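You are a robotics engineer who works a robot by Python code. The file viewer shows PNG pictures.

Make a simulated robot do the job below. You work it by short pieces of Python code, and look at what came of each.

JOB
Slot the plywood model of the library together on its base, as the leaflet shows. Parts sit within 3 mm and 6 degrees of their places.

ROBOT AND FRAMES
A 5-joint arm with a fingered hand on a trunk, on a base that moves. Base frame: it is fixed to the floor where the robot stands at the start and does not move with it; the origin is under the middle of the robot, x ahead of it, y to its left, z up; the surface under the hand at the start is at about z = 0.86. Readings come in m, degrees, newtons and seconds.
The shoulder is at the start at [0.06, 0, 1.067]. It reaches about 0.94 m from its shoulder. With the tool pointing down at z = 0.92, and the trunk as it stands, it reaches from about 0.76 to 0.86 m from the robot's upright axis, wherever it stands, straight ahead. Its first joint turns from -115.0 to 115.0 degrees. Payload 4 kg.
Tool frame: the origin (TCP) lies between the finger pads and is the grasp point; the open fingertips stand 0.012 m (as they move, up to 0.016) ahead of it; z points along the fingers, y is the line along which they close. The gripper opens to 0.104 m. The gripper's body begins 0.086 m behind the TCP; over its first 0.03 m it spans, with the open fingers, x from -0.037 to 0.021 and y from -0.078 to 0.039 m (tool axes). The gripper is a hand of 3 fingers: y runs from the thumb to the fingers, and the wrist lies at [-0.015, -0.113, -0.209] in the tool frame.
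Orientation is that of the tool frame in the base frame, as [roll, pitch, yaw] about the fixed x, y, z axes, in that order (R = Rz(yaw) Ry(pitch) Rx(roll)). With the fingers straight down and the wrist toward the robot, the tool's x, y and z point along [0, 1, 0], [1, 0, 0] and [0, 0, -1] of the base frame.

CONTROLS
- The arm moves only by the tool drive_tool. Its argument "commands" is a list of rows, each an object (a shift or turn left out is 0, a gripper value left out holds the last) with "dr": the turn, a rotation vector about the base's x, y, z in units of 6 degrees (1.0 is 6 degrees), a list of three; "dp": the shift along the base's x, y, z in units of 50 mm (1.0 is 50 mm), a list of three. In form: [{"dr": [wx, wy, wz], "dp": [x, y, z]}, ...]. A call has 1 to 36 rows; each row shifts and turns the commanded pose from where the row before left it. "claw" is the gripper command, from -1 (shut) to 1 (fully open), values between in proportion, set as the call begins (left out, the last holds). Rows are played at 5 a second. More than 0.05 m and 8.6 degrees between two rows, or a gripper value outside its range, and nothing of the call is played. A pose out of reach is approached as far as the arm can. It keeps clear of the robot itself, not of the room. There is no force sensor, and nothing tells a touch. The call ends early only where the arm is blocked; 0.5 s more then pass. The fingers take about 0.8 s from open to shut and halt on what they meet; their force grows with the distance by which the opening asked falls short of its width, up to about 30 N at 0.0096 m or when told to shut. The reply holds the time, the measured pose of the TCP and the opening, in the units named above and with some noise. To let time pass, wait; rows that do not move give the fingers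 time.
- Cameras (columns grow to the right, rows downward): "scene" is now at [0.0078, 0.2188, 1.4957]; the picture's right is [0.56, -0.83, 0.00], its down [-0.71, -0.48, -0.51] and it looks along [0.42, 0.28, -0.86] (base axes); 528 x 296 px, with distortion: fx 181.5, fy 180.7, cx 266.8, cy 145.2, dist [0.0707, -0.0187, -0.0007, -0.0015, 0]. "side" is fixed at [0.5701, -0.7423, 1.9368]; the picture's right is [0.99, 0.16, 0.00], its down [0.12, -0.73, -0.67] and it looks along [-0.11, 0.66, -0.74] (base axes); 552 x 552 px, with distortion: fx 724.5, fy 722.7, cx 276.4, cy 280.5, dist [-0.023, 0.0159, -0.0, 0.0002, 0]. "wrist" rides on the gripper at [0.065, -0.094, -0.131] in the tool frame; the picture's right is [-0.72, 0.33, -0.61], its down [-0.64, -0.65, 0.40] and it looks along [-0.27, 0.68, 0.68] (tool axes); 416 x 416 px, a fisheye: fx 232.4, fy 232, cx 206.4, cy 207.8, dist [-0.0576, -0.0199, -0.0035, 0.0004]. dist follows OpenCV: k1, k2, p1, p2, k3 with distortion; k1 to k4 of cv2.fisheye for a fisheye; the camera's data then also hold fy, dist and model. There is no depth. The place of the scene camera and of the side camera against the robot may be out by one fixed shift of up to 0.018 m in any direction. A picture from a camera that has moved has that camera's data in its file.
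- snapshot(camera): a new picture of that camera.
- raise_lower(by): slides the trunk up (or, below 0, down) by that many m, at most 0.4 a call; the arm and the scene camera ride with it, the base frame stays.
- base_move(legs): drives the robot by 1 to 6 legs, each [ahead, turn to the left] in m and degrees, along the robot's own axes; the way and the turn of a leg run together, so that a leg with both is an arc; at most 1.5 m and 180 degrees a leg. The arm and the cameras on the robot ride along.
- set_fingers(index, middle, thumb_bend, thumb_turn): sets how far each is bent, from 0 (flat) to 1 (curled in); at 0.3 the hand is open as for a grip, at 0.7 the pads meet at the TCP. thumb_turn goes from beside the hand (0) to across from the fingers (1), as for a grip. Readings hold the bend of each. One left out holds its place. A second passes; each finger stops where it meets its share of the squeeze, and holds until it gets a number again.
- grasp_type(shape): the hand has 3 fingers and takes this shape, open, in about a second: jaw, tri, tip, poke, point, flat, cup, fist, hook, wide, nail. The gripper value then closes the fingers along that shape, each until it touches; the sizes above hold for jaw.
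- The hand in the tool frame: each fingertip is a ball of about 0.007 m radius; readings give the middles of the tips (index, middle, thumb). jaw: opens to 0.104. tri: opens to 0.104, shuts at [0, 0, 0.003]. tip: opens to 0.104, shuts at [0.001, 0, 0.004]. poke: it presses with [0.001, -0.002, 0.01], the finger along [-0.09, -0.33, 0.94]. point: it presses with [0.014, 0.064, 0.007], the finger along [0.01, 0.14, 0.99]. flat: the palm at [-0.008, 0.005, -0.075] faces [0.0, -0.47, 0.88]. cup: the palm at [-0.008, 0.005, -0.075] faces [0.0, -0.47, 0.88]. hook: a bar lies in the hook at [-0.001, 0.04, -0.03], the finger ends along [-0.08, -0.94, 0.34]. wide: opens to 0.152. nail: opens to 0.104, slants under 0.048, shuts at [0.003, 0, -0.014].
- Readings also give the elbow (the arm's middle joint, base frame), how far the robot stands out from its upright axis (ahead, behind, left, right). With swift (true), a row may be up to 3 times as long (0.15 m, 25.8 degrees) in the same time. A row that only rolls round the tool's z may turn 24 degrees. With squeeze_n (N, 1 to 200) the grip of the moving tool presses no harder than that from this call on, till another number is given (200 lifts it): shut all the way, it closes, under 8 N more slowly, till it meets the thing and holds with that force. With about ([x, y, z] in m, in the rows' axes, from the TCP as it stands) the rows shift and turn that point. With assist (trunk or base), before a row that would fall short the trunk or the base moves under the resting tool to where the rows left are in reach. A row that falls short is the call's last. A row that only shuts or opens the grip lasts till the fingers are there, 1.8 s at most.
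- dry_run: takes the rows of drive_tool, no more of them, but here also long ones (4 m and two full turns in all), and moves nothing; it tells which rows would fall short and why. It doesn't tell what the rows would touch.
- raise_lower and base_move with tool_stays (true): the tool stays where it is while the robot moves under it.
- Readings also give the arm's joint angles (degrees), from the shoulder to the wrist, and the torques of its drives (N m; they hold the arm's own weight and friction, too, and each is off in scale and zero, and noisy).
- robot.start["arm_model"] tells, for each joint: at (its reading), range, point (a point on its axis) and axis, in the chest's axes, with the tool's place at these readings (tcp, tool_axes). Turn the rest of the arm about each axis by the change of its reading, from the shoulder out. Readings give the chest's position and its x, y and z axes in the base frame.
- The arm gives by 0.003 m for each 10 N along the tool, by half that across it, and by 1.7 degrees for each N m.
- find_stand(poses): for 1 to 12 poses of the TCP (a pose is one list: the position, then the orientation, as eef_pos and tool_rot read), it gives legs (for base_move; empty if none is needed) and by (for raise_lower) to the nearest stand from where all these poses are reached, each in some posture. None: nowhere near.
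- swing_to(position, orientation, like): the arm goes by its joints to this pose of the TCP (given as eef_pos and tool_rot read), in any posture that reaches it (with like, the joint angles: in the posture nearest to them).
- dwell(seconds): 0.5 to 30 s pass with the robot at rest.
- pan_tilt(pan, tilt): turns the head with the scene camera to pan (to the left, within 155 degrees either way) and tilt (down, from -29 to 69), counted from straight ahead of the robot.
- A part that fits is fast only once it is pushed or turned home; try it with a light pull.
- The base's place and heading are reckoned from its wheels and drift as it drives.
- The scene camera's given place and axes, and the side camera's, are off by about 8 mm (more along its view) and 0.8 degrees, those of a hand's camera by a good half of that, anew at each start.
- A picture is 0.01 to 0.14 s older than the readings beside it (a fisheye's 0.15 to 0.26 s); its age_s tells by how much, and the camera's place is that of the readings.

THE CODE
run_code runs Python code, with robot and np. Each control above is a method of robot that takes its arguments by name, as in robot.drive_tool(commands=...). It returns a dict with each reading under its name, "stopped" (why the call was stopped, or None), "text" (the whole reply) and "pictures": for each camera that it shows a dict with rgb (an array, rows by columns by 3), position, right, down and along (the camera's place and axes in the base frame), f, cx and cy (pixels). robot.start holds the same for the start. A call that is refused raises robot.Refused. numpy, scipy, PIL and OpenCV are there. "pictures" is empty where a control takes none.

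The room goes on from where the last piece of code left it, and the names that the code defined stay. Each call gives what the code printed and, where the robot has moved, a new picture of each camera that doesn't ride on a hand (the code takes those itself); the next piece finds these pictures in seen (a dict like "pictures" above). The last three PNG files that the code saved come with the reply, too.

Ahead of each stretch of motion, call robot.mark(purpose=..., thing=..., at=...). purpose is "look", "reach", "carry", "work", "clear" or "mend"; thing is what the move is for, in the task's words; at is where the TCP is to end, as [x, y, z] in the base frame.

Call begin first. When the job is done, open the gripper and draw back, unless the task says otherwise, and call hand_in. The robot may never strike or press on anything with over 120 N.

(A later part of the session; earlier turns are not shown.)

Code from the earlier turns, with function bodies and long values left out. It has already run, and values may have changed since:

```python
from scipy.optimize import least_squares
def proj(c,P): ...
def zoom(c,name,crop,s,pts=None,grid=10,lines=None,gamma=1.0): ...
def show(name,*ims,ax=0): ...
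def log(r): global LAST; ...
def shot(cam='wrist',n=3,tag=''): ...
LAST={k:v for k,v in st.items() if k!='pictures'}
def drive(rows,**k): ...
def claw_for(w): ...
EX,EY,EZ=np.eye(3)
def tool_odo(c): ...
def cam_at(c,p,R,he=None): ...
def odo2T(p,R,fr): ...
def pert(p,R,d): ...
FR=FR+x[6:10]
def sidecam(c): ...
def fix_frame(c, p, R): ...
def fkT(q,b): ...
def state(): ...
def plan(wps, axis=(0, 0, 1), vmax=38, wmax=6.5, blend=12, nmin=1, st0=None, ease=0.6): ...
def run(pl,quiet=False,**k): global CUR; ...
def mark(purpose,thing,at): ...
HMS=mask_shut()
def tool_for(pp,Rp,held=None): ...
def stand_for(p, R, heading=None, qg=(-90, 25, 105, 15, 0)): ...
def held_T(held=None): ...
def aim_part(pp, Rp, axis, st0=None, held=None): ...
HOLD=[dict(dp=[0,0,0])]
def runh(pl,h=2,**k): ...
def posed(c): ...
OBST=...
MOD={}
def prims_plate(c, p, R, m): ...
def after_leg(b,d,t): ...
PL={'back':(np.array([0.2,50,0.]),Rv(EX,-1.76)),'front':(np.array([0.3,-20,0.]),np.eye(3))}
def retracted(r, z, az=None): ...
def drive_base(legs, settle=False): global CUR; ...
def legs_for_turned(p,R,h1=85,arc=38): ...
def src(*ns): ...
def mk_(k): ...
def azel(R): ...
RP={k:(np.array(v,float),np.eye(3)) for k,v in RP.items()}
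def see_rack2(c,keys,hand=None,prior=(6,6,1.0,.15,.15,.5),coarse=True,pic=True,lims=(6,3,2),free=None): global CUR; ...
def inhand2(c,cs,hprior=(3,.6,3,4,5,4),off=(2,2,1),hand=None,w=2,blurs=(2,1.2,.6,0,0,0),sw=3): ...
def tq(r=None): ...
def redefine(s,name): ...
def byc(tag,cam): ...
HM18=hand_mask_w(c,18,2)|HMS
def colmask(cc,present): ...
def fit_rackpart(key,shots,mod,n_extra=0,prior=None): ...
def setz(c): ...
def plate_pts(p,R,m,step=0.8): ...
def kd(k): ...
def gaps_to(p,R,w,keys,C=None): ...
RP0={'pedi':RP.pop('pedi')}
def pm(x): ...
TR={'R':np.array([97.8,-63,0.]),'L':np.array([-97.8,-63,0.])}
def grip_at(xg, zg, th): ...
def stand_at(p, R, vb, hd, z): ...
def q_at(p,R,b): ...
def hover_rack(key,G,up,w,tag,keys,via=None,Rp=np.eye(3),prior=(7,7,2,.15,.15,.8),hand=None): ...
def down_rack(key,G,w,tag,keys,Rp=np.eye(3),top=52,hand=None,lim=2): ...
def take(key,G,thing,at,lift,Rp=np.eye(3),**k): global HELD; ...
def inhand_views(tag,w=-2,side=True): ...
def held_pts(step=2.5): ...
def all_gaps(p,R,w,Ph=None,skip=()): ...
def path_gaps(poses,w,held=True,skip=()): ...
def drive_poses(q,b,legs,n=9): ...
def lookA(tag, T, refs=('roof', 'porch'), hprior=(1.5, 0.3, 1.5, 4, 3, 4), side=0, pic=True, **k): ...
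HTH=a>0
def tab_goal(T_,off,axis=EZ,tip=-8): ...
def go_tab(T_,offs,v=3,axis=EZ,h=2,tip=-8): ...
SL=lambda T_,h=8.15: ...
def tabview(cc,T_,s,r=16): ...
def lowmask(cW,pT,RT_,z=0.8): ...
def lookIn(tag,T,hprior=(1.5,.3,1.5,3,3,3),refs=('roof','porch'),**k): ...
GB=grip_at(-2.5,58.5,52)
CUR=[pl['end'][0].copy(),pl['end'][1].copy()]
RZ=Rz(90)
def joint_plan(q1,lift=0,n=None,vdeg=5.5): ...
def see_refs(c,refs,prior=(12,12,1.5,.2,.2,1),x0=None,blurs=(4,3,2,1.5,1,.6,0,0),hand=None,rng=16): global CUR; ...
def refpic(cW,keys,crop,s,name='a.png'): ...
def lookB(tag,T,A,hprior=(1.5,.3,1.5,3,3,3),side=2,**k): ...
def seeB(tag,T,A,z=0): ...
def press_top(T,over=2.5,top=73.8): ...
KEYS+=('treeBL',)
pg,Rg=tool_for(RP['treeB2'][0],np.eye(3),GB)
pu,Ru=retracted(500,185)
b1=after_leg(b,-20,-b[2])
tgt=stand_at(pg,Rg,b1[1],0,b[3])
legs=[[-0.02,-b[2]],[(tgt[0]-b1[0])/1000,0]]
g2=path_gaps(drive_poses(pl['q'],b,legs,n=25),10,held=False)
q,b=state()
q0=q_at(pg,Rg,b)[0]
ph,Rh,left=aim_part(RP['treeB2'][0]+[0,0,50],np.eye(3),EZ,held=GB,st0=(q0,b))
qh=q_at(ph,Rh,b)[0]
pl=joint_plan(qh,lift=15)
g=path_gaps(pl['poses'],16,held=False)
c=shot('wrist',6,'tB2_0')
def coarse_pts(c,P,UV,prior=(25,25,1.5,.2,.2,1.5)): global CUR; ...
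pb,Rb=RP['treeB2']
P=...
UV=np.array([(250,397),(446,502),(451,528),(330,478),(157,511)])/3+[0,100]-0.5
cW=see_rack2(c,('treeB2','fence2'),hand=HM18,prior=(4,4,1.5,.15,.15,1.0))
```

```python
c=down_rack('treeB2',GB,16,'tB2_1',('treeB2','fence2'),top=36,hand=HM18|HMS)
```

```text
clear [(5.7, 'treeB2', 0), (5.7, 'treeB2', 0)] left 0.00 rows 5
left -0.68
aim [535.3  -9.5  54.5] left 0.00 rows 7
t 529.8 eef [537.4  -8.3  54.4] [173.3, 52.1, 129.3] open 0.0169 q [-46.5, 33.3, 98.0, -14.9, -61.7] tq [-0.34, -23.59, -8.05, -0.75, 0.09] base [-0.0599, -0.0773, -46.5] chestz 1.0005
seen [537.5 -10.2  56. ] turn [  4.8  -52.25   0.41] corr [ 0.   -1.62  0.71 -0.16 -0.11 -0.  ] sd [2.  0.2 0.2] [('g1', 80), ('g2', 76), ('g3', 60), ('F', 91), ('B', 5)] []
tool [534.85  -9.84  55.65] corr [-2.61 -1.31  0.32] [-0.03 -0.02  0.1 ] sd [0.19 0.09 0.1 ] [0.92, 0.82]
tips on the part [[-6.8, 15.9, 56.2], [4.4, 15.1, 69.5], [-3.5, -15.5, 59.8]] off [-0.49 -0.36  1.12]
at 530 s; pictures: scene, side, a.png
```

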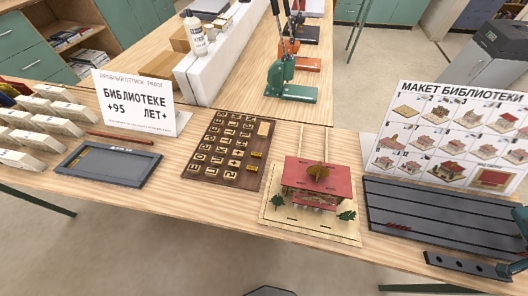

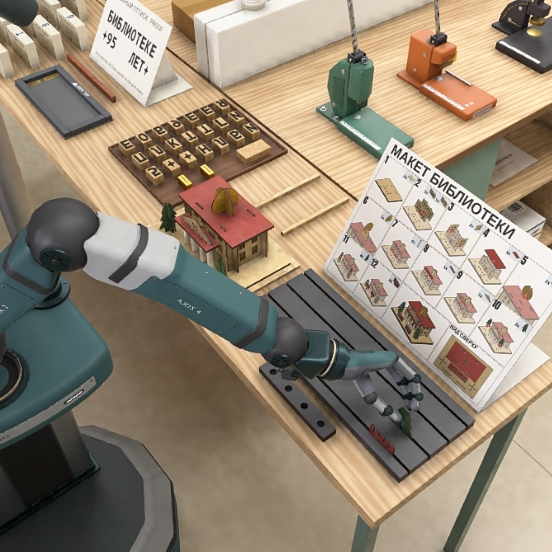

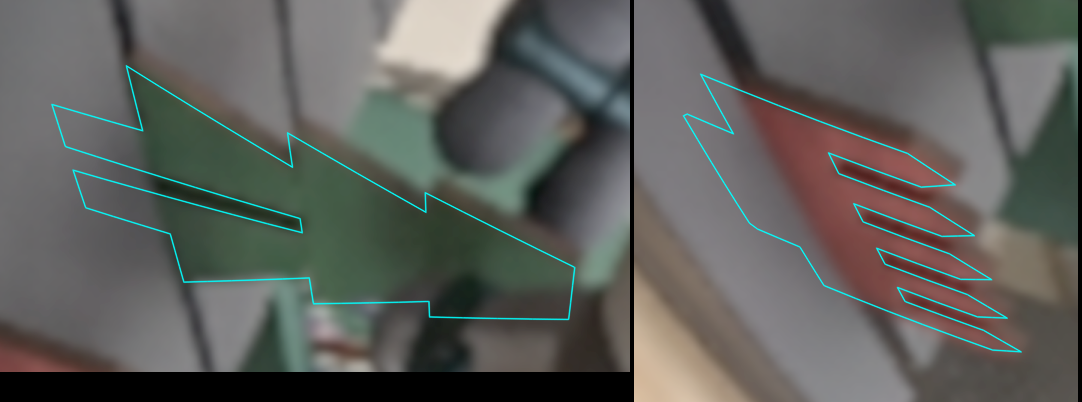

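```python
T=TR['R']; key='treeB2'
pg,Rg,left=aim_part(RP[key][0],np.eye(3),EZ,held=GB); run(plan([(pg,Rg,3)],ease=0),quiet=True)
drive(HOLD*1,claw=-1,squeeze_n=14); print(LAST['opening'],LAST['fingertips']); pp_,RR=RP[key]
HELD=dict(kind='treeB',p=CUR[1].T@(pp_-CUR[0]),R=CUR[1].T@RR,box=(-24.6,24.6,0,73.8)); RP0[key]=RP.pop(key)
for k_ in [k_ for k_ in OBST if k_.rstrip('_')==key]: OBST.pop(k_)
pp,Rq=tool_for(T+[0,0,80],RZ); legs,b1,o=legs_for_turned(pp,Rq,h1=64,arc=20); mark('carry','tree',pp-[0,0,54])
qc=q_at(pp+[0,0,35],Rq,b1)[0]; q,b=state(); pc,Rc=fkT(qc,b); print(np.round(pc),qc,legs)
pl=plan([(CUR[0]+[0,0,16],None,7),(CUR[0]+[0,0,60],None,22),(pc,Rc,42)],ease=0.3,blend=30); g=path_gaps(pl['poses'][5:],-2); g2=path_gaps(drive_poses(qc,b,legs,n=25),-2); print(len(pl['rows']),pl['left'],g,g2)
assert min(g[0][0],g2[0][0],g2[1][0])>15
runh(pl,1); print(LAST['opening'],LAST['fingertips'])
cw=shot('wrist',6,'tB2_2'); cs=shot('side',8,'tB2_2'); cw['pose']=tuple(CUR)
inhand2(cw,cs,hprior=(2,.6,2,4,4,4),hand=HTH,w=-2,off=(3,3,1))
```

```text
0.0021 [[0.007, 0.0053, 0.0038], [-0.0104, 0.0063, 0.0027], [0.0013, -0.0078, 0.002]]
[207. -24. 178.] [-72.8  -5.8 128.4  -6.3 -61.3] [[np.float64(0.43609238165836745), 0], [0.02, np.float64(62.8457485283068)]]
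15 -1.787037322455295e-11 [(68.2, 'fence2', 0), (34.3, 'rack')] [(79.8, 'roof', 3), (34.3, 'roof')]
aim [207.3 -23.6 178.4] left -0.00 rows 16
t 535.2 eef [206.4 -23.7 178.1] [172.9, 51.6, 154.9] open 0.0017 q [-72.7, -5.6, 128.6, -6.4, -61.1] tq [-0.59, -8.85, -9.16, -0.8, 0.14] base [-0.0599, -0.0773, -46.5] chestz 1.0005
0.0017 [[0.0051, 0.004, 0.0019], [-0.0112, 0.0049, 0.0025], [0.0006, -0.0085, 0.0024]]
moved [ 0.79 -0.07  1.32  0.1  -1.06  0.43  0.03 -2.52 -3.67] turn in the room [ 0.4 -1.  27.6] [1.02, 1.24] tips [[-11.0, 5.1, 57.1], [-0.2, 5.2, 69.4], [-7.5, -7.6, 59.3]]
at 535 s; pictures: scene, side, a.png
```

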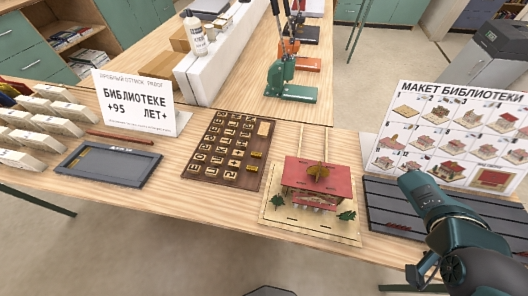

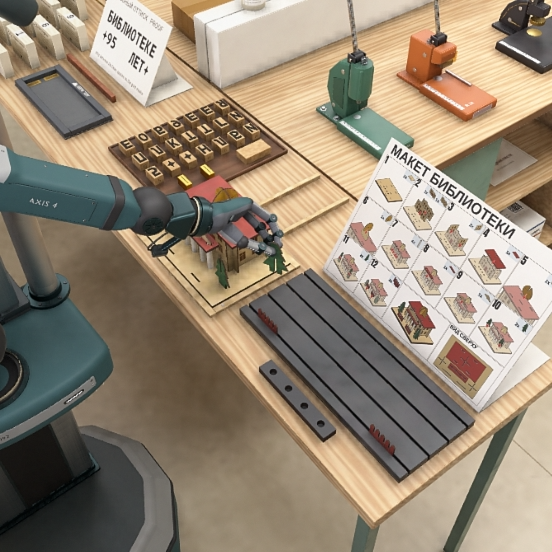

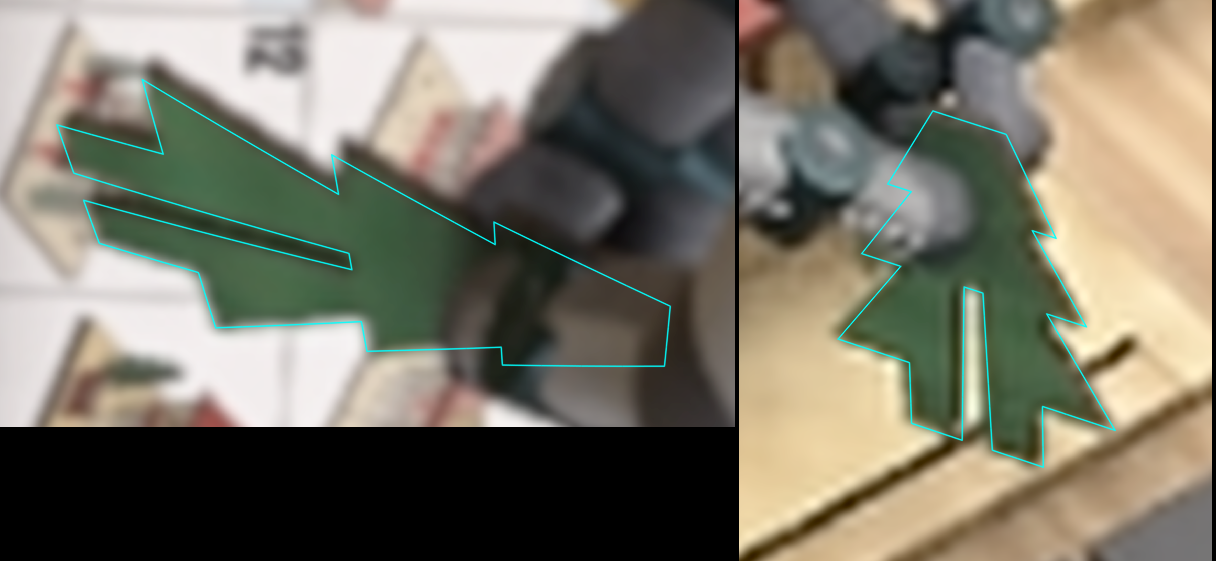

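```python
pp,Rq=tool_for(T+[0,0,80],RZ); legs,b1,o=legs_for_turned(pp,Rq,h1=64,arc=24); print(legs,b1)
drive_base(legs); print(held_T()[0])
c=shot('wrist',6,'tB2_3'); cW=see_refs(c,('roof','treeAR'),rng=20); refpic(cW,('roof','porch','treeAR','pedi'),(0,120,260,400),3.5)
print(held_T()[0]); print(aim_part(T+[0,0,80],RZ,EZ)[2])
```

```text
[[np.float64(0.4288437164522414), 0], [0.024, np.float64(62.751504318066694)]] [ 428.94325537 -495.8272784    64.          129.19504357]
by legs [ 93.5 -68.5 178.4] by wheels [102.5 -66.2 177.4] heading diff -0.65
[ 98.62692681 -57.16007677 116.09086222]
coarse (np.float64(1.3966512139006215), np.int64(4), np.int64(-16))
tool [ 98.29 -77.95 177.72] corr [-0.14 -9.97  0.25  0.02  0.27  0.7 ] sd [0.15 0.21 0.14 0.05 0.04 0.04] [0.73, 0.84]
[ 98.46109285 -67.94048054 115.90252745]
0.17867950237581356
at 541 s; pictures: scene, side, a.png
```

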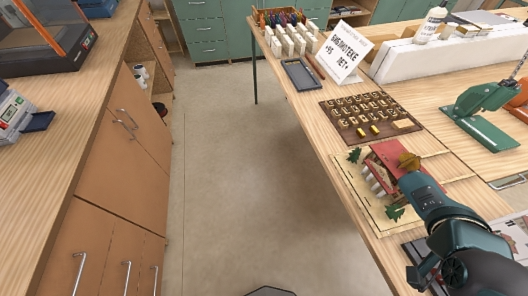

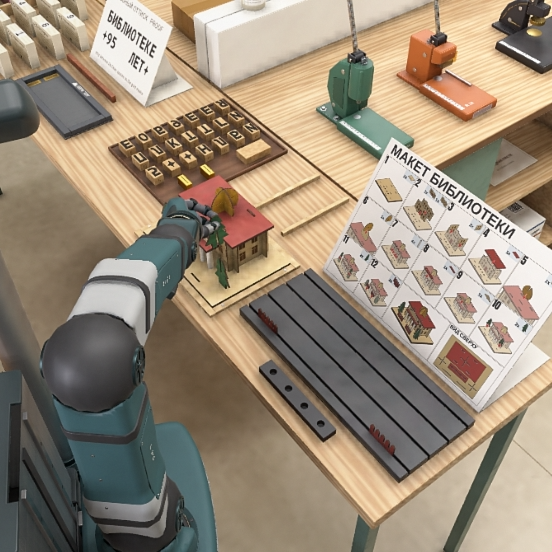

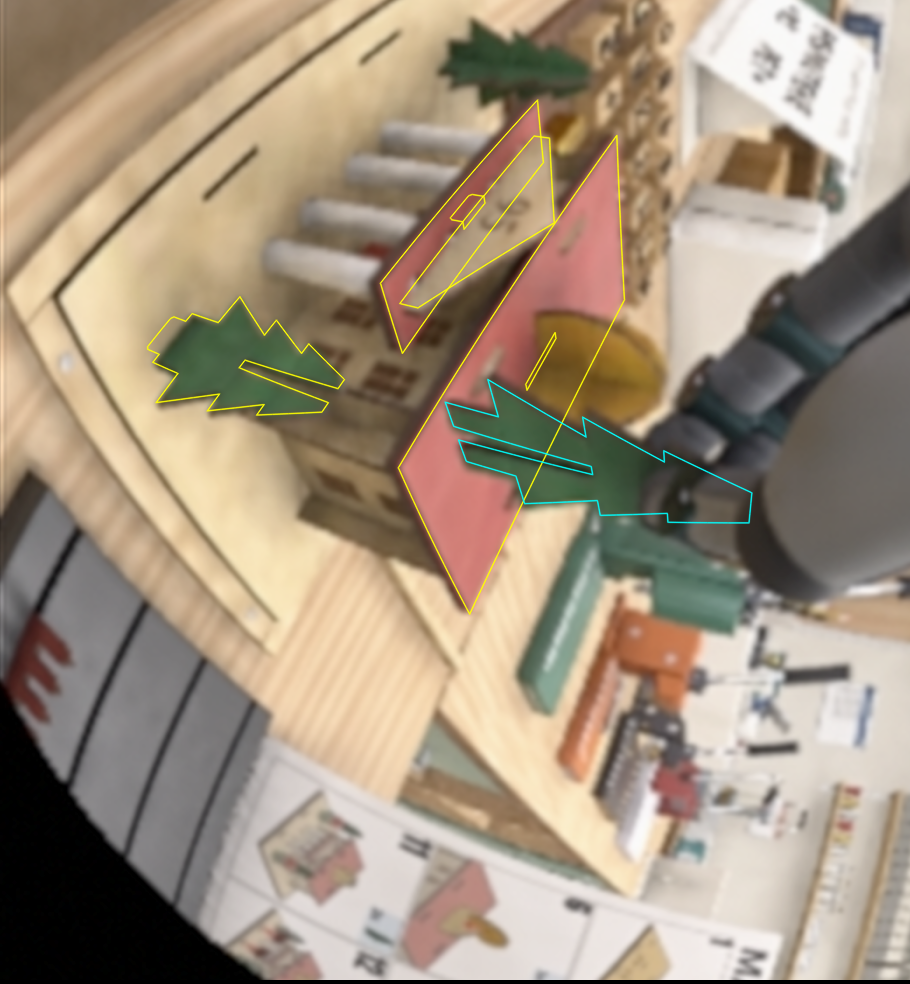

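```python
for z in(50,27):
    p,R,left=aim_part(T+[0,0,z],RZ,EZ); print(z,gaps_to(p,R,10,['treeAR','roof','pedi','porch']))
p,R,left=aim_part(T+[0,-0.3,78],RZ,EZ); pl=plan([(p+[0,0,16],R,16),(p,R,10)],ease=0.4,blend=8); print(left,path_gaps(pl['poses'],-2)); runh(pl,2)
c,cW=lookB('tB2_4',T,'treeAR',blurs=(2,1.5,1,.6,0,0,0))
```

```text
50 {'treeAR': (23.3, 3), 'roof': (32.2, 6), 'pedi': (36.8, 3), 'porch': (36.1, 3)}
27 {'treeAR': (3.6, 0), 'roof': (18.7, 6), 'pedi': (22.4, 4), 'porch': (16.0, 4)}
0.20235527415114124 [(49.7, 'treeAR', 3), (4.5, 'treeAR')]
aim [ 97.1 -72.5 139.9] left 0.00 rows 6
t 541.8 eef [ 96.8 -72.6 140.5] [173.5, 50.9, -142.9] open 0.0004 q [-72.4, -1.3, 130.6, -12.1, -60.8] tq [0.03, -10.78, -8.06, -0.89, 0.08] base [0.2542, -0.4001, 15.4] chestz 1.0008
tool [ 97.95 -72.62 141.16] corr [1.16 0.5  1.59] [-0.01  0.25  0.09] marks 2 | in hand moved [-0.65 -0.21  0.28 -2.07  0.04 -0.3 ] rms [0.73, 0.82, 0.89, 0.87]
part off [ 3.13 -1.04 79.54] [ 0.07 -2.05 -0.05]
at 542 s; pictures: scene, side, a.png
```

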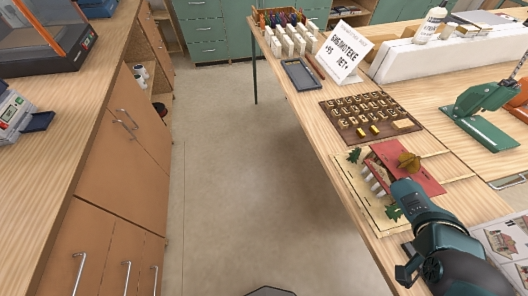

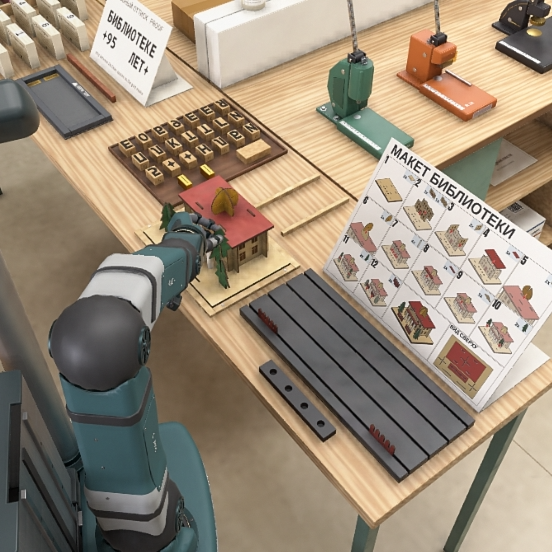

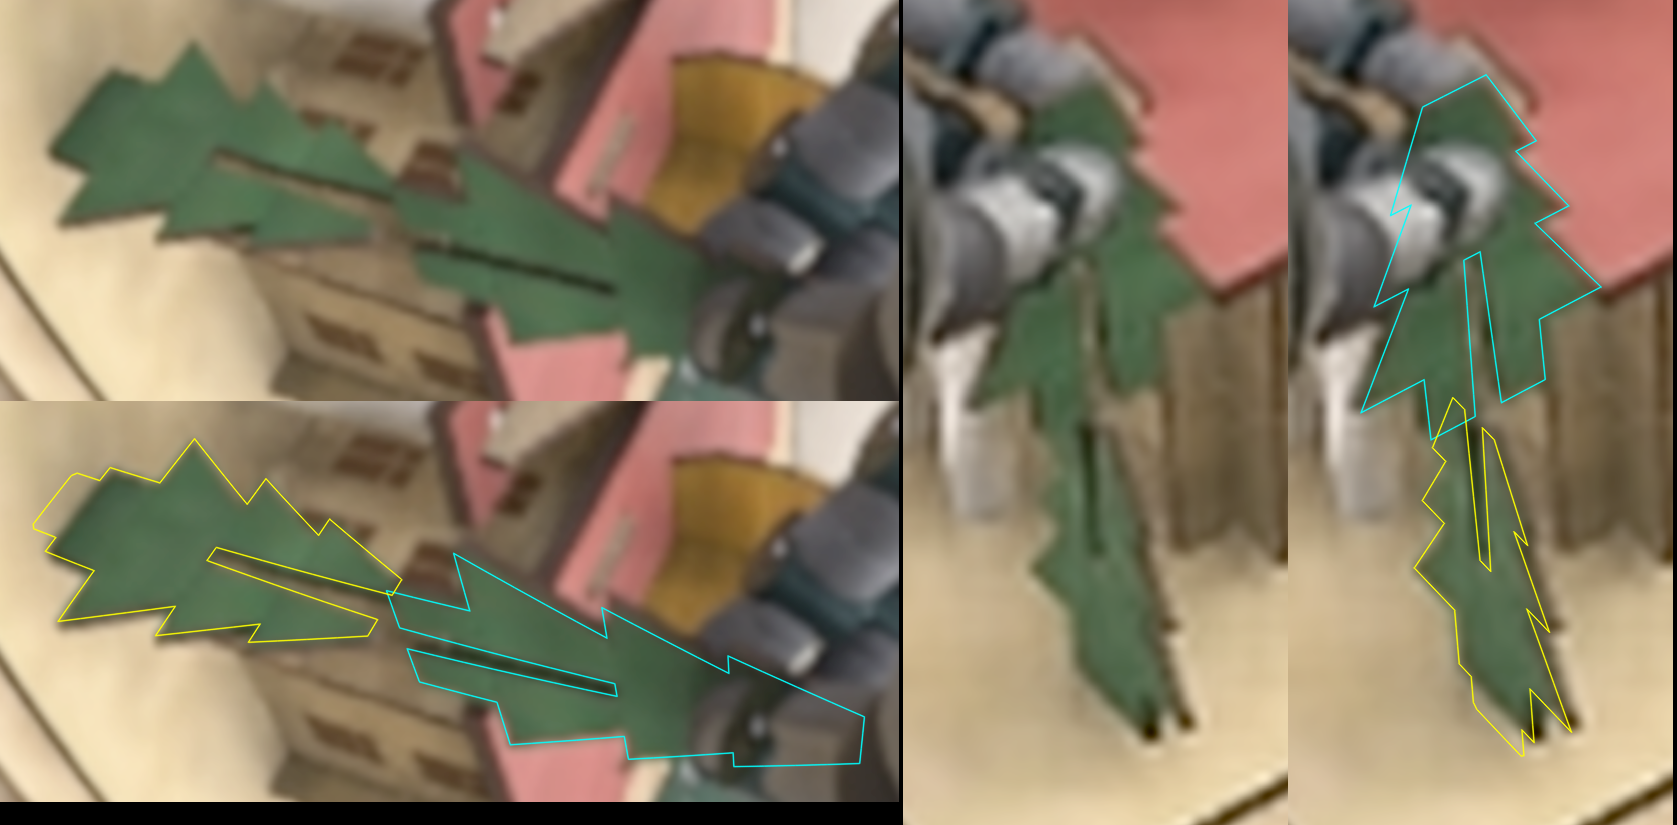

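```python
p,R,left=aim_part(T+[0,0.2,76.5],RZ,EZ); p2,R2,_=aim_part(T+[0,0.3,42.5],RZ,EZ); print(left); mark('work','tree',p2-[0,0,15]); t0=tq().copy()
pl=plan([(p,R,2.5),(p-[0,0,6],R,3),(p2,R2,9)],ease=0.2,blend=1); print(path_gaps(pl['poses'],-2,skip=('treeAR',))); runh(pl,2); print(tq()-t0)
c,cW=lookB('tB2_5',T,'treeAR',blurs=(1.5,1,.6,0,0,0),prior=(1,1,1,.2,.2,.3))
```

```text
-0.8800978639860243
[(25.6, 'roof', 6), (4.2, 'roof')]
aim [ 96.9 -71.2 104.2] left 0.00 rows 10
t 544.0 eef [ 96.4 -71.1 102.3] [170.5, 50.3, -146.1] open 0.0004 q [-72.3, 3.3, 133.4, -20.7, -59.0] tq [-0.22, -11.82, -7.89, -0.85, 0.04] base [0.2542, -0.4001, 15.4] chestz 1.0008
[-0.25 -1.04  0.17  0.04 -0.04]
tool [ 96.62 -71.2  103.56] corr [-0.73 -0.37  0.76] [-0.09  0.13  0.04] marks 2 | in hand moved [ 0.95  0.11  0.28 -1.47  1.66 -1.82] rms [0.62, 0.9, 0.95, 0.76]
part off [ 1.28 -0.95 42.08] [-2.12 -1.63 -2.7 ]
at 544 s; pictures: scene, side, a.png
```

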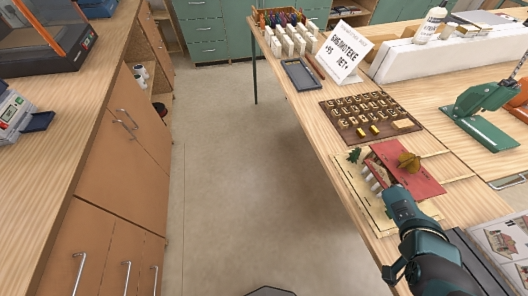

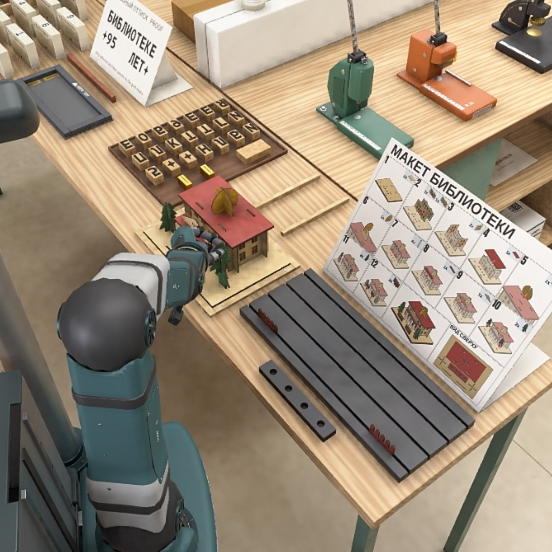

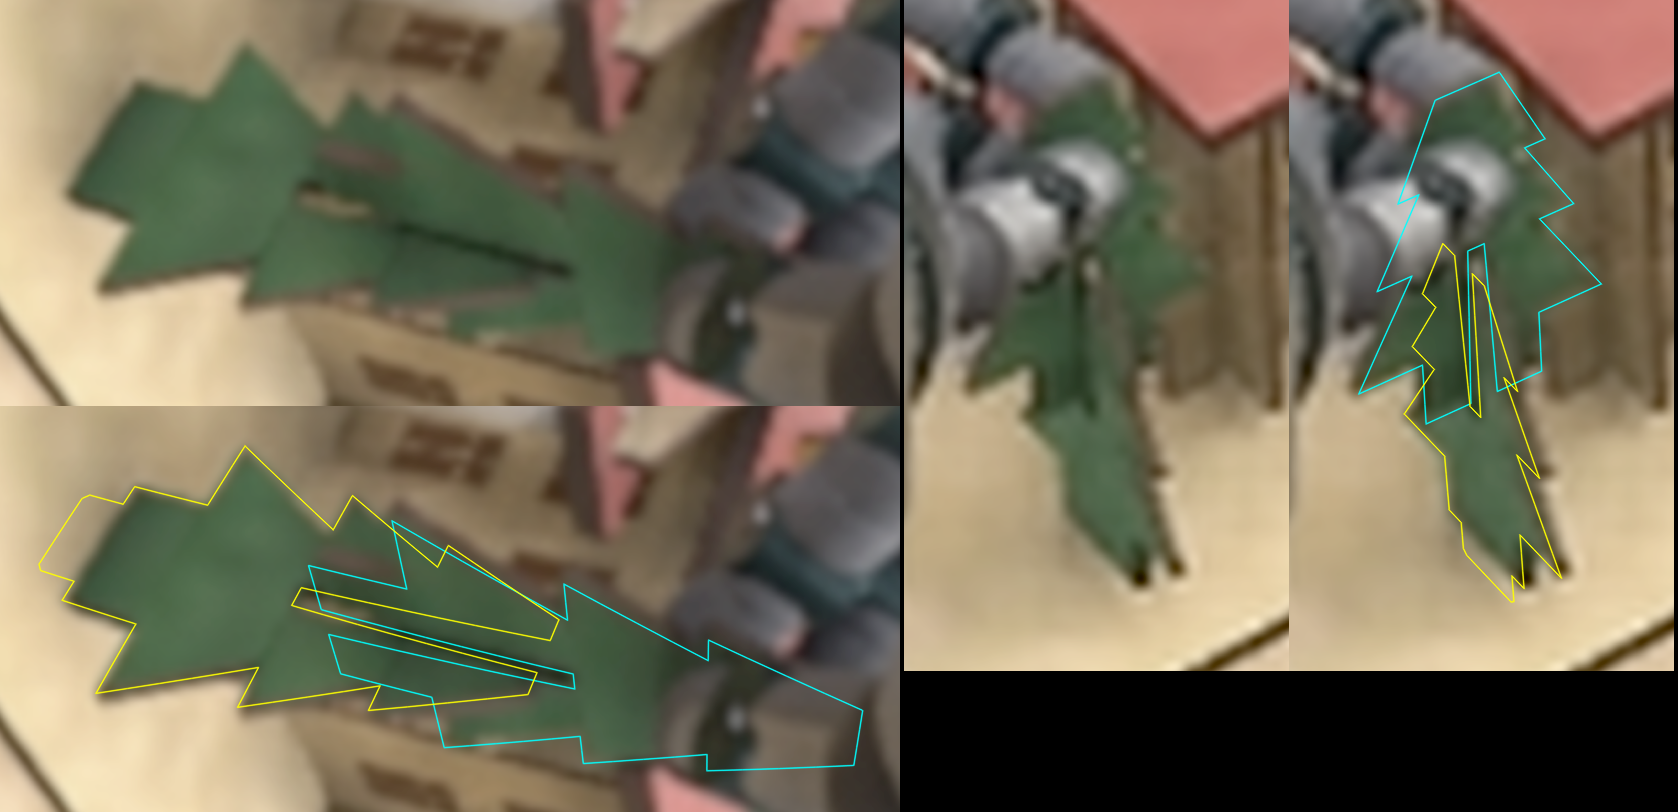

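```python
t0=tq().copy(); p=CUR[0]+[-0.3,0.5,0]
for dz in(14,15,16): print(dz,gaps_to(p-[0,0,dz],CUR[1],-2,['treeAR']))
runh(plan([(p-[0,0,3],CUR[1],3),(p-[0,0,14.5],CUR[1],4)],ease=0.2,blend=1),2); print(tq()-t0)
cW,cS=seeB('tB2_6',T,'treeAR',z=27.5)
```

```text
14 {'treeAR': (0.7, 3)}
15 {'treeAR': (-0.1, 3)}
16 {'treeAR': (-0.8, 3)}
aim [ 96.3 -70.7  89.1] left -0.02 rows 7
t 545.5 eef [ 95.5 -70.9  91. ] [170.6, 50.3, -145.9] open 0.0004 q [-72.3, 5.3, 134.0, -23.3, -59.0] tq [-0.21, -12.72, -7.26, -0.72, 0.09] base [0.2542, -0.4001, 15.4] chestz 1.0008
[ 0.01 -0.9   0.63  0.13  0.05]
at 546 s; pictures: scene, side
```

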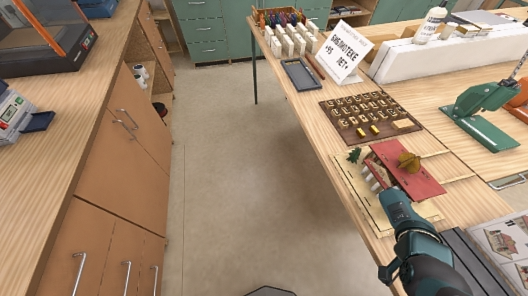

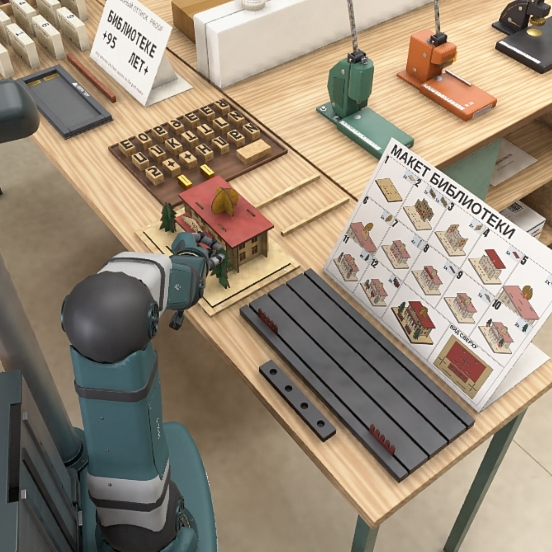

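```python
cW,cS=seeB('tB2_7',T,'treeAR',z=28); print(tq()-t0, LAST['fingertips'])
import os; print(os.path.getmtime('a.png'))
```

```text
[ 0.01 -0.9   0.63  0.13  0.05] [[0.0049, 0.0036, 0.0034], [-0.0106, 0.006, 0.0033], [0.0006, -0.0085, 0.0024]]
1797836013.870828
at 546 s; pictures: none, as the robot has not moved
```

View /tmp/a.png

```text
The path /tmp/a.png does not exist. Please provide a valid path.
```

```python
from PIL import Image
im=Image.open('a.png'); print(os.getcwd(),im.size,os.path.getsize('a.png'))
im.crop((0,0,900,im.size[1])).save('c1.png'); im.crop((900,0,im.size[0],im.size[1])).save('c2.png')
```

```text
/workdir/runs/start0 (2008, 928) 1001541
at 546 s; pictures: c1.png, c2.png
```

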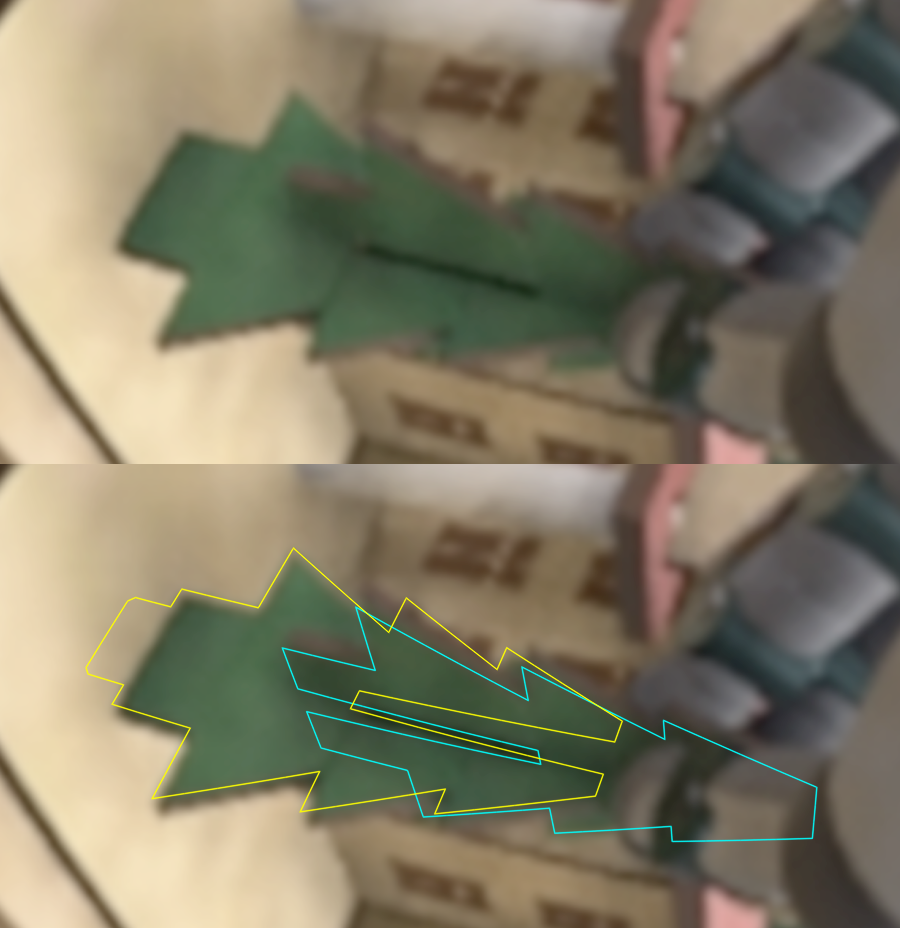

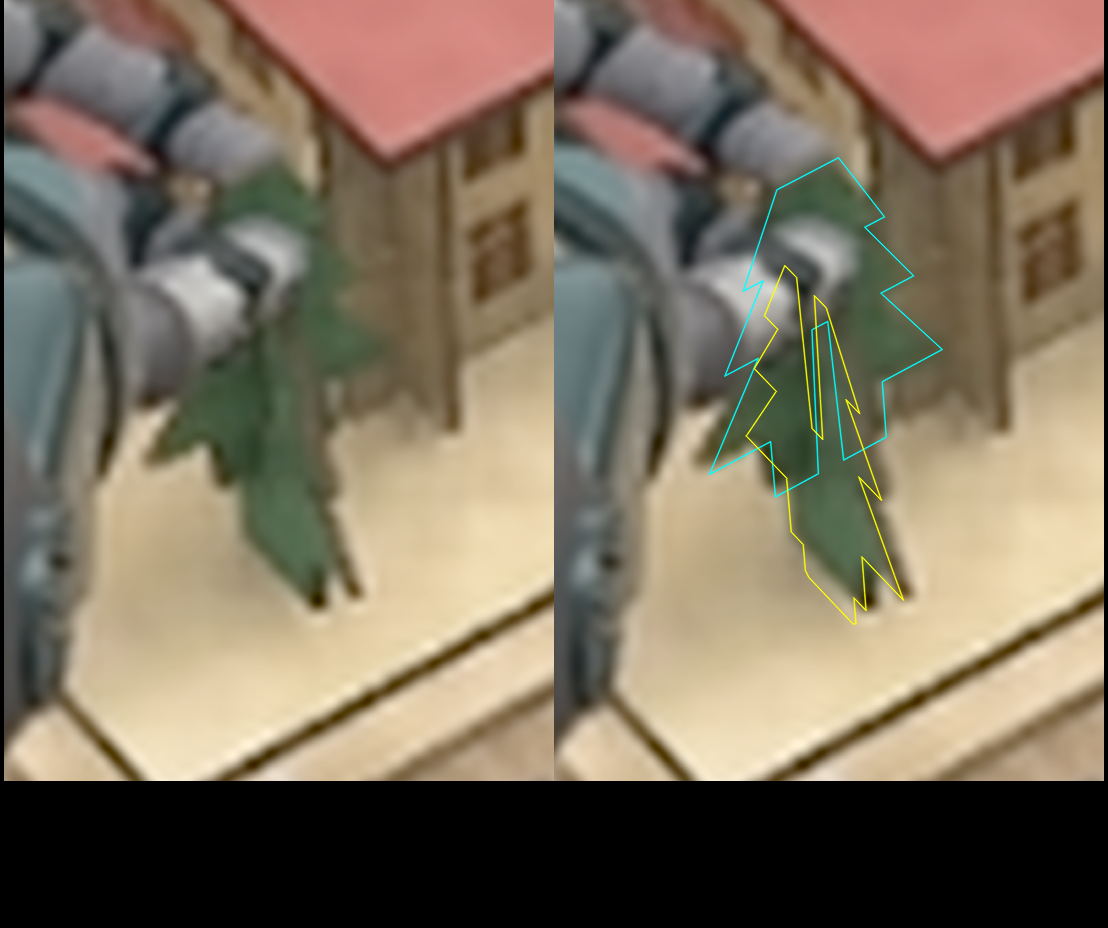

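```python
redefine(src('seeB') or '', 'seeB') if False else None
def seeB(tag,T,A,z=0):
    c=shot('wrist',6,tag); c['pose']=tuple(CUR); cW=posed(c); cW['up']=EZ; cS=sidecam(shot('side',8,tag)); cS['up']=EZ; ims=[]
    for cc,s in((cW,7),(cS,9)):
        L=[(np.vstack([u,u[:1]]),(0,255,255)) for l,u in prims_plate(cc,T+[0,0,z],RZ,MOD['treeB']) if l==1]+[(np.vstack([u,u[:1]]),(255,255,0)) for l,u in prims_plate(cc,*PL[A],MOD['treeA']) if l==1]
        uv=np.vstack([u for u,_ in L]); crop=tuple(np.r_[np.floor(uv.min(0))-10,np.ceil(uv.max(0))+10].astype(int)); s=min(s,800/(crop[2]-crop[0]),1000/(crop[3]-crop[1]))
        two=[zoom(cc,None,crop,s,grid=0,gamma=.7,lines=l_) for l_ in(None,L)]; ims.append(np.vstack(two) if cc is cW else np.hstack(two))
    show('a.png',*ims,ax=1); return cW,cS
drive(HOLD*2,claw=claw_for(0.009)); HELD=None; print(LAST['opening'],tq()-t0)
cW,cS=seeB('tB2_8',T,'treeAR')
```

```text
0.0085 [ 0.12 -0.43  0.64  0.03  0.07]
at 547 s; pictures: scene, side, a.png
```

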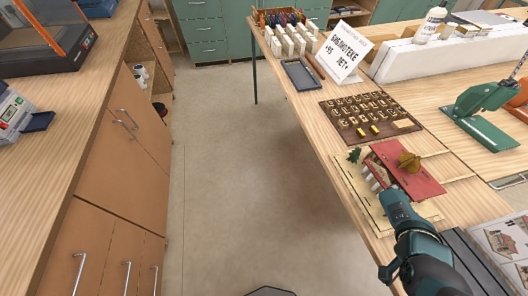

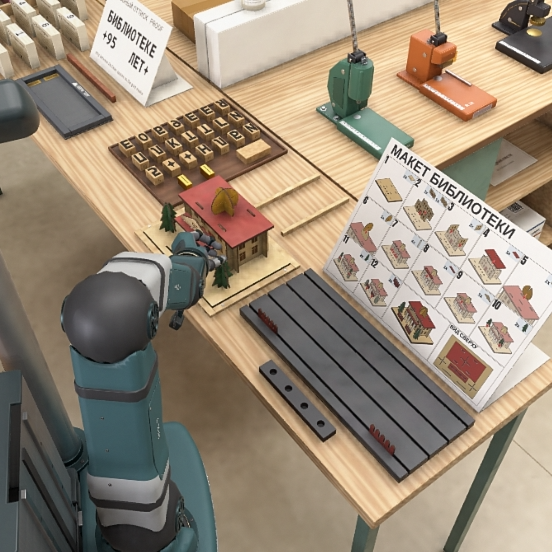

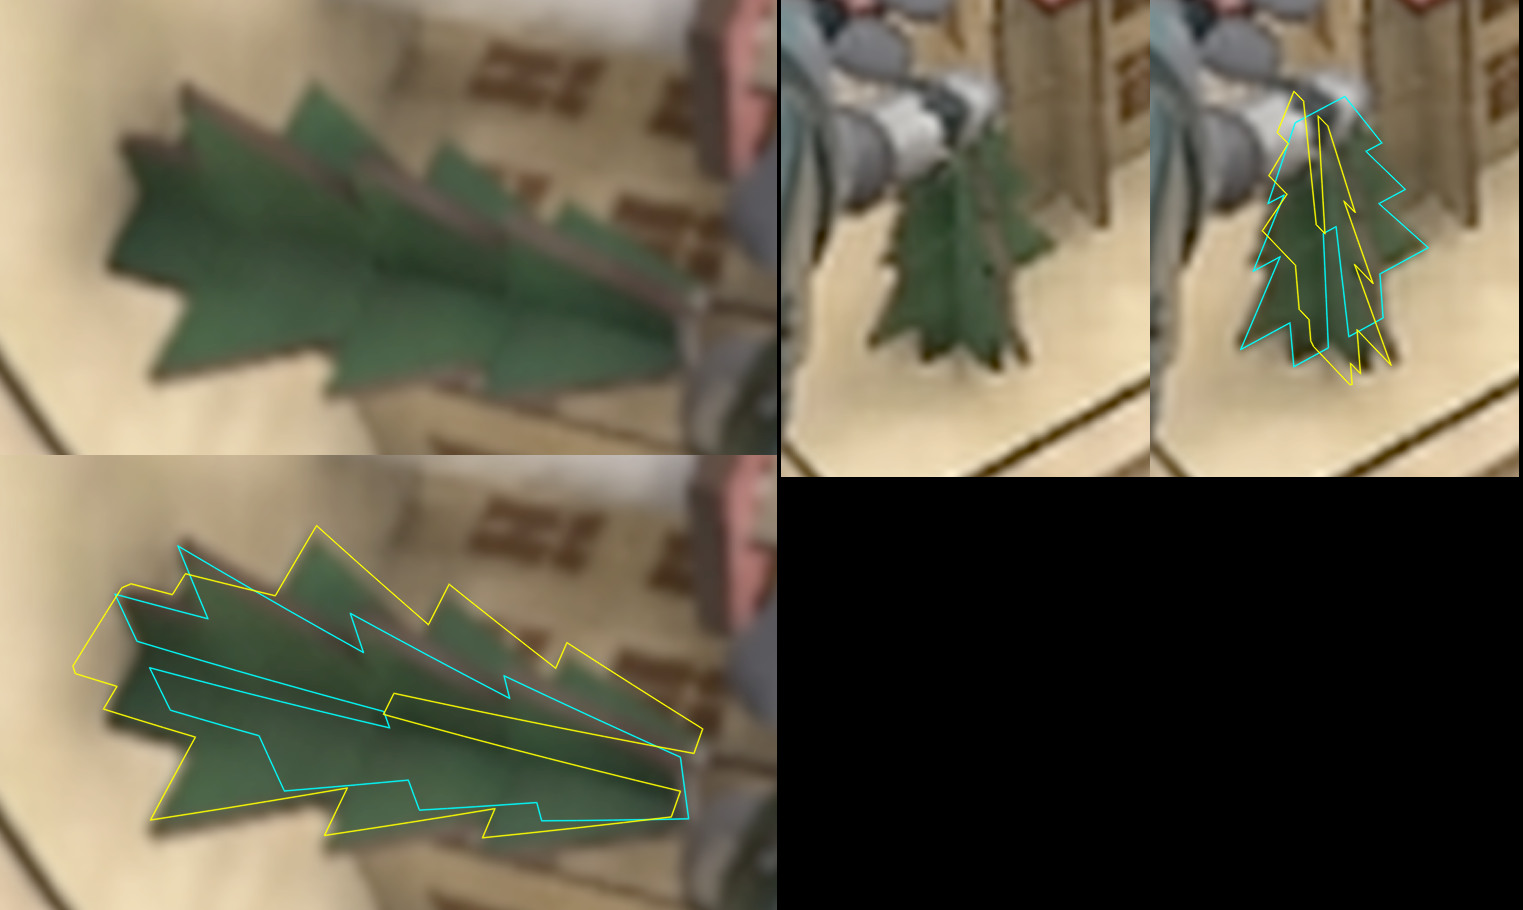

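```python
PL['treeBR']=(TR['R'].copy(),RZ)
c=byc('tB2_8','wrist'); cW=see_refs(c,('treeAR','roof'),prior=(1,1,1,.2,.2,.3),rng=0,blurs=(1.5,1.2,1,.8,.6,0,0),hand=HMS|HM18)
press_top(T); KEYS+=('treeBR',)
cW,cS=seeB('tB2_9',T,'treeAR')
```

```text
tool [ 95.88 -71.52  89.69] corr [ 0.25 -0.27 -0.36 -0.21  0.28 -0.23] sd [0.18 0.26 0.15 0.08 0.06 0.1 ] [0.84, 0.79]
ball [-14.3  -6.8  81.4]
end ball [ 0.1  0.4 78.3] [(10.9, 'roof', 6)]
aim [110.2 -64.8  86.6] left -1.62 rows 8
t 548.7 eef [110.7 -63.8  88.1] [170.3, 50.5, -147.9] open 0.0086 q [-70.7, 4.8, 135.2, -24.2, -59.2] tq [-0.36, -8.86, -3.98, 0.06, 0.16] base [0.2542, -0.4, 15.4] chestz 1.0009
dtq [-0.26  3.39  3.27  0.88  0.05]
at 549 s; pictures: scene, side, a.png
```

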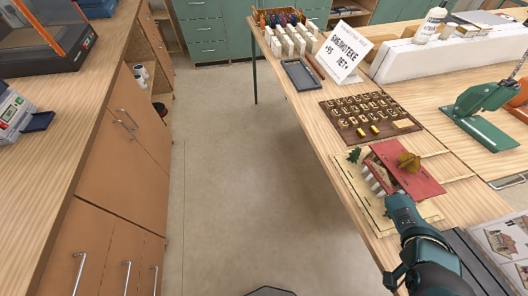

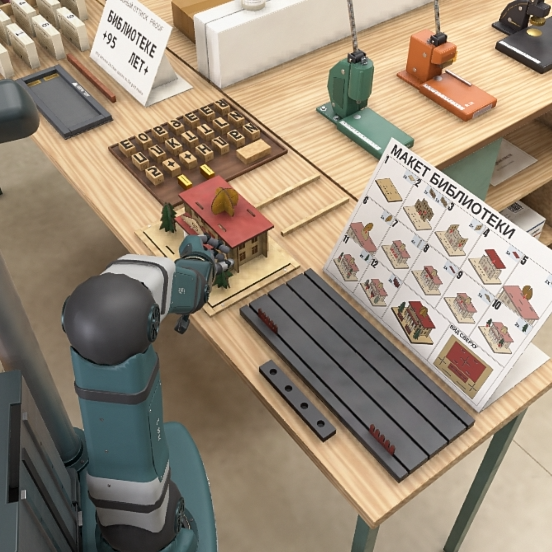

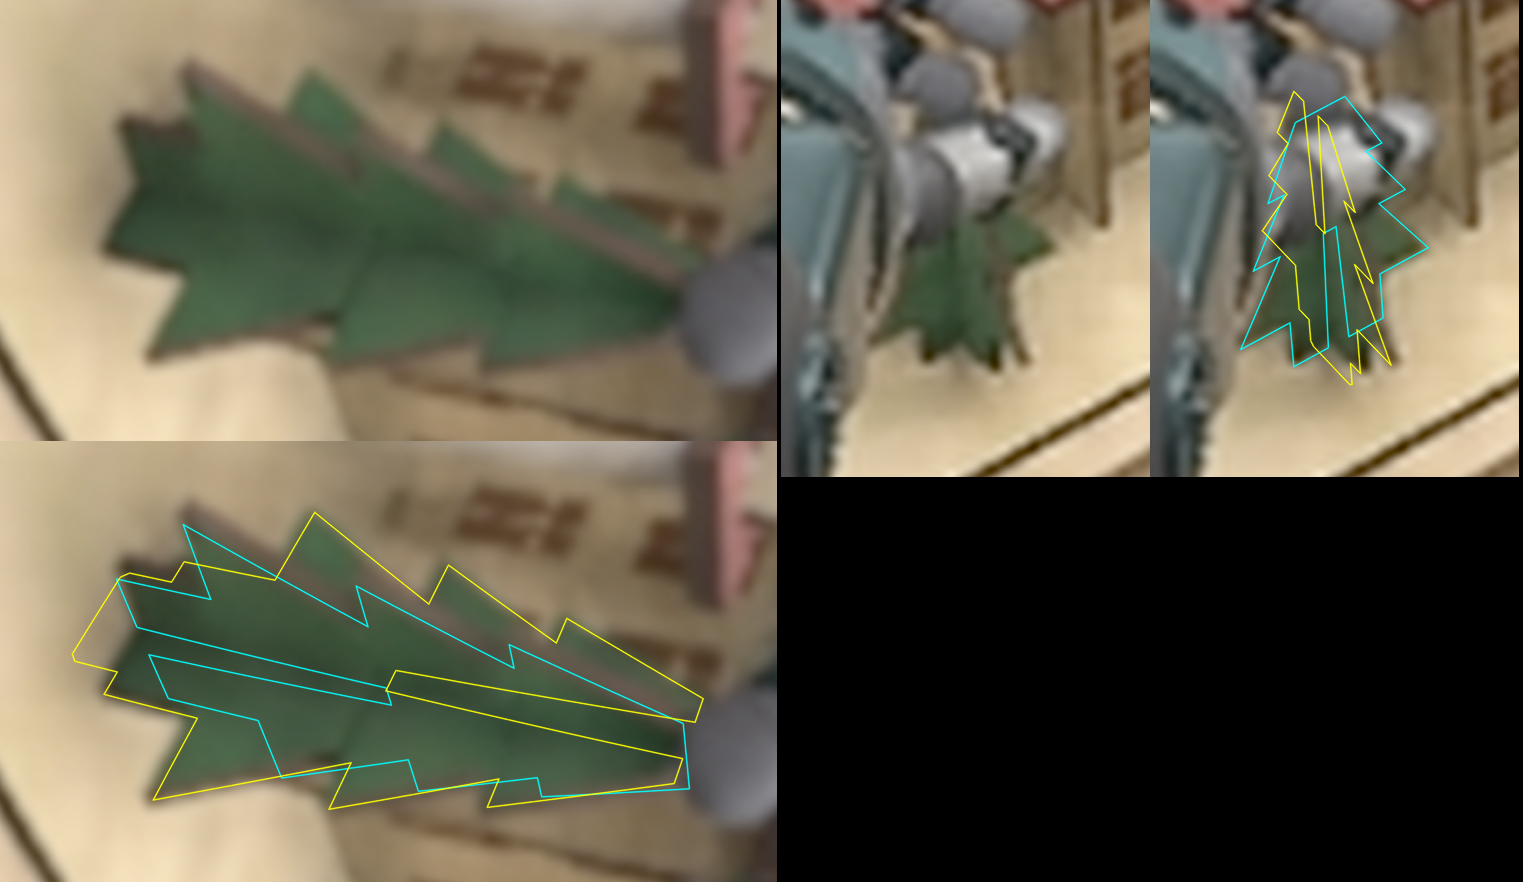

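```python
print(MOD['fence']['poly'])
def Rfence(th):
    s,c_=np.sin(np.radians(th)),np.cos(np.radians(th)); return np.array([[0,c_,s],[1,0,0],[0,s,-c_]]).T
Rf=Rfence(50); print(azel(Rf),np.linalg.det(Rf))
pg=RP['fence2'][0]+[0,0,19]-Rf@[3,0,11]; q,b=state()
pu,Ru=retracted(490,170); pl=plan([(CUR[0]+[0,0,20],None,15),(pu,Ru,30)],blend=15,ease=0.4)
b1=after_leg(b,-20,-b[2]); tgt=stand_at(pg,Rf,b1[1],0,b[3]); legs=[[-0.02,-b[2]],[(tgt[0]-b1[0])/1000,0]]; print(b1,tgt,legs,q_at(pg,Rf,tgt),q_at(pg+[0,0,50],Rf,tgt))
pp=np.array([-48,-95,19.])-Rf@[3,0,11]; t2=stand_at(pp,Rf,b1[1],0,b[3]); print(t2,q_at(pp,Rf,t2),all_gaps(pp,Rf,62))
g=path_gaps(pl['poses'][2:],10,held=False); g2=path_gaps(drive_poses(pl['q'],b,legs,n=25),10,held=False); print(g,g2,np.round(pl['q']))
assert g2[0][0]>15
```

```text
[(14, -8), (15, -7), (15, 0), (27.65, 0), (27.65, 26.7), (24, 31.5), (20.35, 26.7), (20.35, 15), (15.65, 15), (15.65, 26.7), (12, 31.5), (8.35, 26.7), (8.35, 15), (3.65, 15), (3.65, 26.7), (0, 31.5), (-3.65, 26.7), (-3.65, 15), (-8.35, 15), (-8.35, 26.7), (-12, 31.5), (-15.65, 26.7), (-15.65, 15), (-20.35, 15), (-20.35, 26.7), (-24, 31.5), (-27.65, 26.7), (-27.65, 0), (-15, 0), (-15, -7), (-14, -8)]
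(np.float64(45.47396202529239), np.float64(30.890198976880978)) 1.0
[ 421.0655418  -511.44010963    0.          130.97631916] [  98.5803036  -511.44010963    0.          130.97631916] [[-0.02, np.float64(-64.40773768624162)], [np.float64(-0.32248523819597424), 0]] (array([-45.5,  23.3, 124.9, -27.3,  63.2]), 0.01) (array([-45.5,  16.5, 123.9, -19.6,  63.2]), 0.01)
[-453.67277585 -511.44010963    0.          130.97631916] (array([-45.5,  17. , 135.6, -31.8,  63.2]), 0.01) [(2.7, 'base', 6)]
[(18.6, 'treeBR', 3)] [(83.5, 'treeAR', 3)] [-71. -10. 134.  -9. -59.]
at 549 s; pictures: none, as the robot has not moved
```

```python
mark('clear','tree',pu); run(pl); mark('reach','fence',pg); legs[1][0]+=0.008; drive_base(legs)
r=log(robot.grasp_type(shape='tip')); print(r['text'])
c=shot('wrist',4,'f2_0'); cs=shot('side',6,'f2_0'); cS=sidecam(cs); uv=proj(cS,CUR[0][None])[0]
show('a.png',zoom(c,None,(60,60,416,416),2.5,grid=0,gamma=.8),zoom(cS,None,tuple(np.r_[uv-[70,60],uv+[50,60]].astype(int)),7,grid=0,gamma=.8),ax=1)
```

```text
aim [131.4 -85.8 170. ] left -0.00 rows 5
t 550.3 eef [132.7 -84.1 170.7] [170.5, 50.5, -147.6] open 0.009 q [-70.6, -9.8, 134.3, -8.5, -59.2] tq [0.29, -7.44, -8.76, -0.9, 0.08] base [0.2542, -0.4, 15.4] chestz 1.0008
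by legs [349.6 -56.6 170. ] by wheels [349.  -59.1 170. ] heading diff -0.06
time: 556.4
eef_pos: [0.5308, -0.042, 1.0396]
tool_rot: [170.6, 50.5, 147.9]
opening: 0.0948
shape: tip
bend: [0.33, 0.92, 0.34, 0.97]
fingertips: [[0.0013, 0.0542, 0.0038], [-0.0087, -0.004, -0.0459], [-0.0001, -0.0592, 0.002]]
joint angles: [-70.6, -9.7, 0.0, 134.3, 0.0, -8.6, -59.3]
joint torques: [0.0, -8.0, -0.11, -8.18, -0.09, -0.78, 0.09]
elbow: [0.048, -0.2088, 1.3417]
trunk travel left (down, up): [-0.513, 0.477]
robot x, y, heading: [0.0293, -0.1561, -48.7]
stands out: [0.286, 0.286, 0.517, 0.326]
chest position: [0.0264, -0.1555, 1.0013]
chest axes: [[0.6557, -0.7551, 0.0], [0.7551, 0.6557, -0.0001], [0.0001, 0.0001, 1.0]]
head pan, tilt: [100.0, 51.9]
at 561 s; pictures: scene, side, a.png
```

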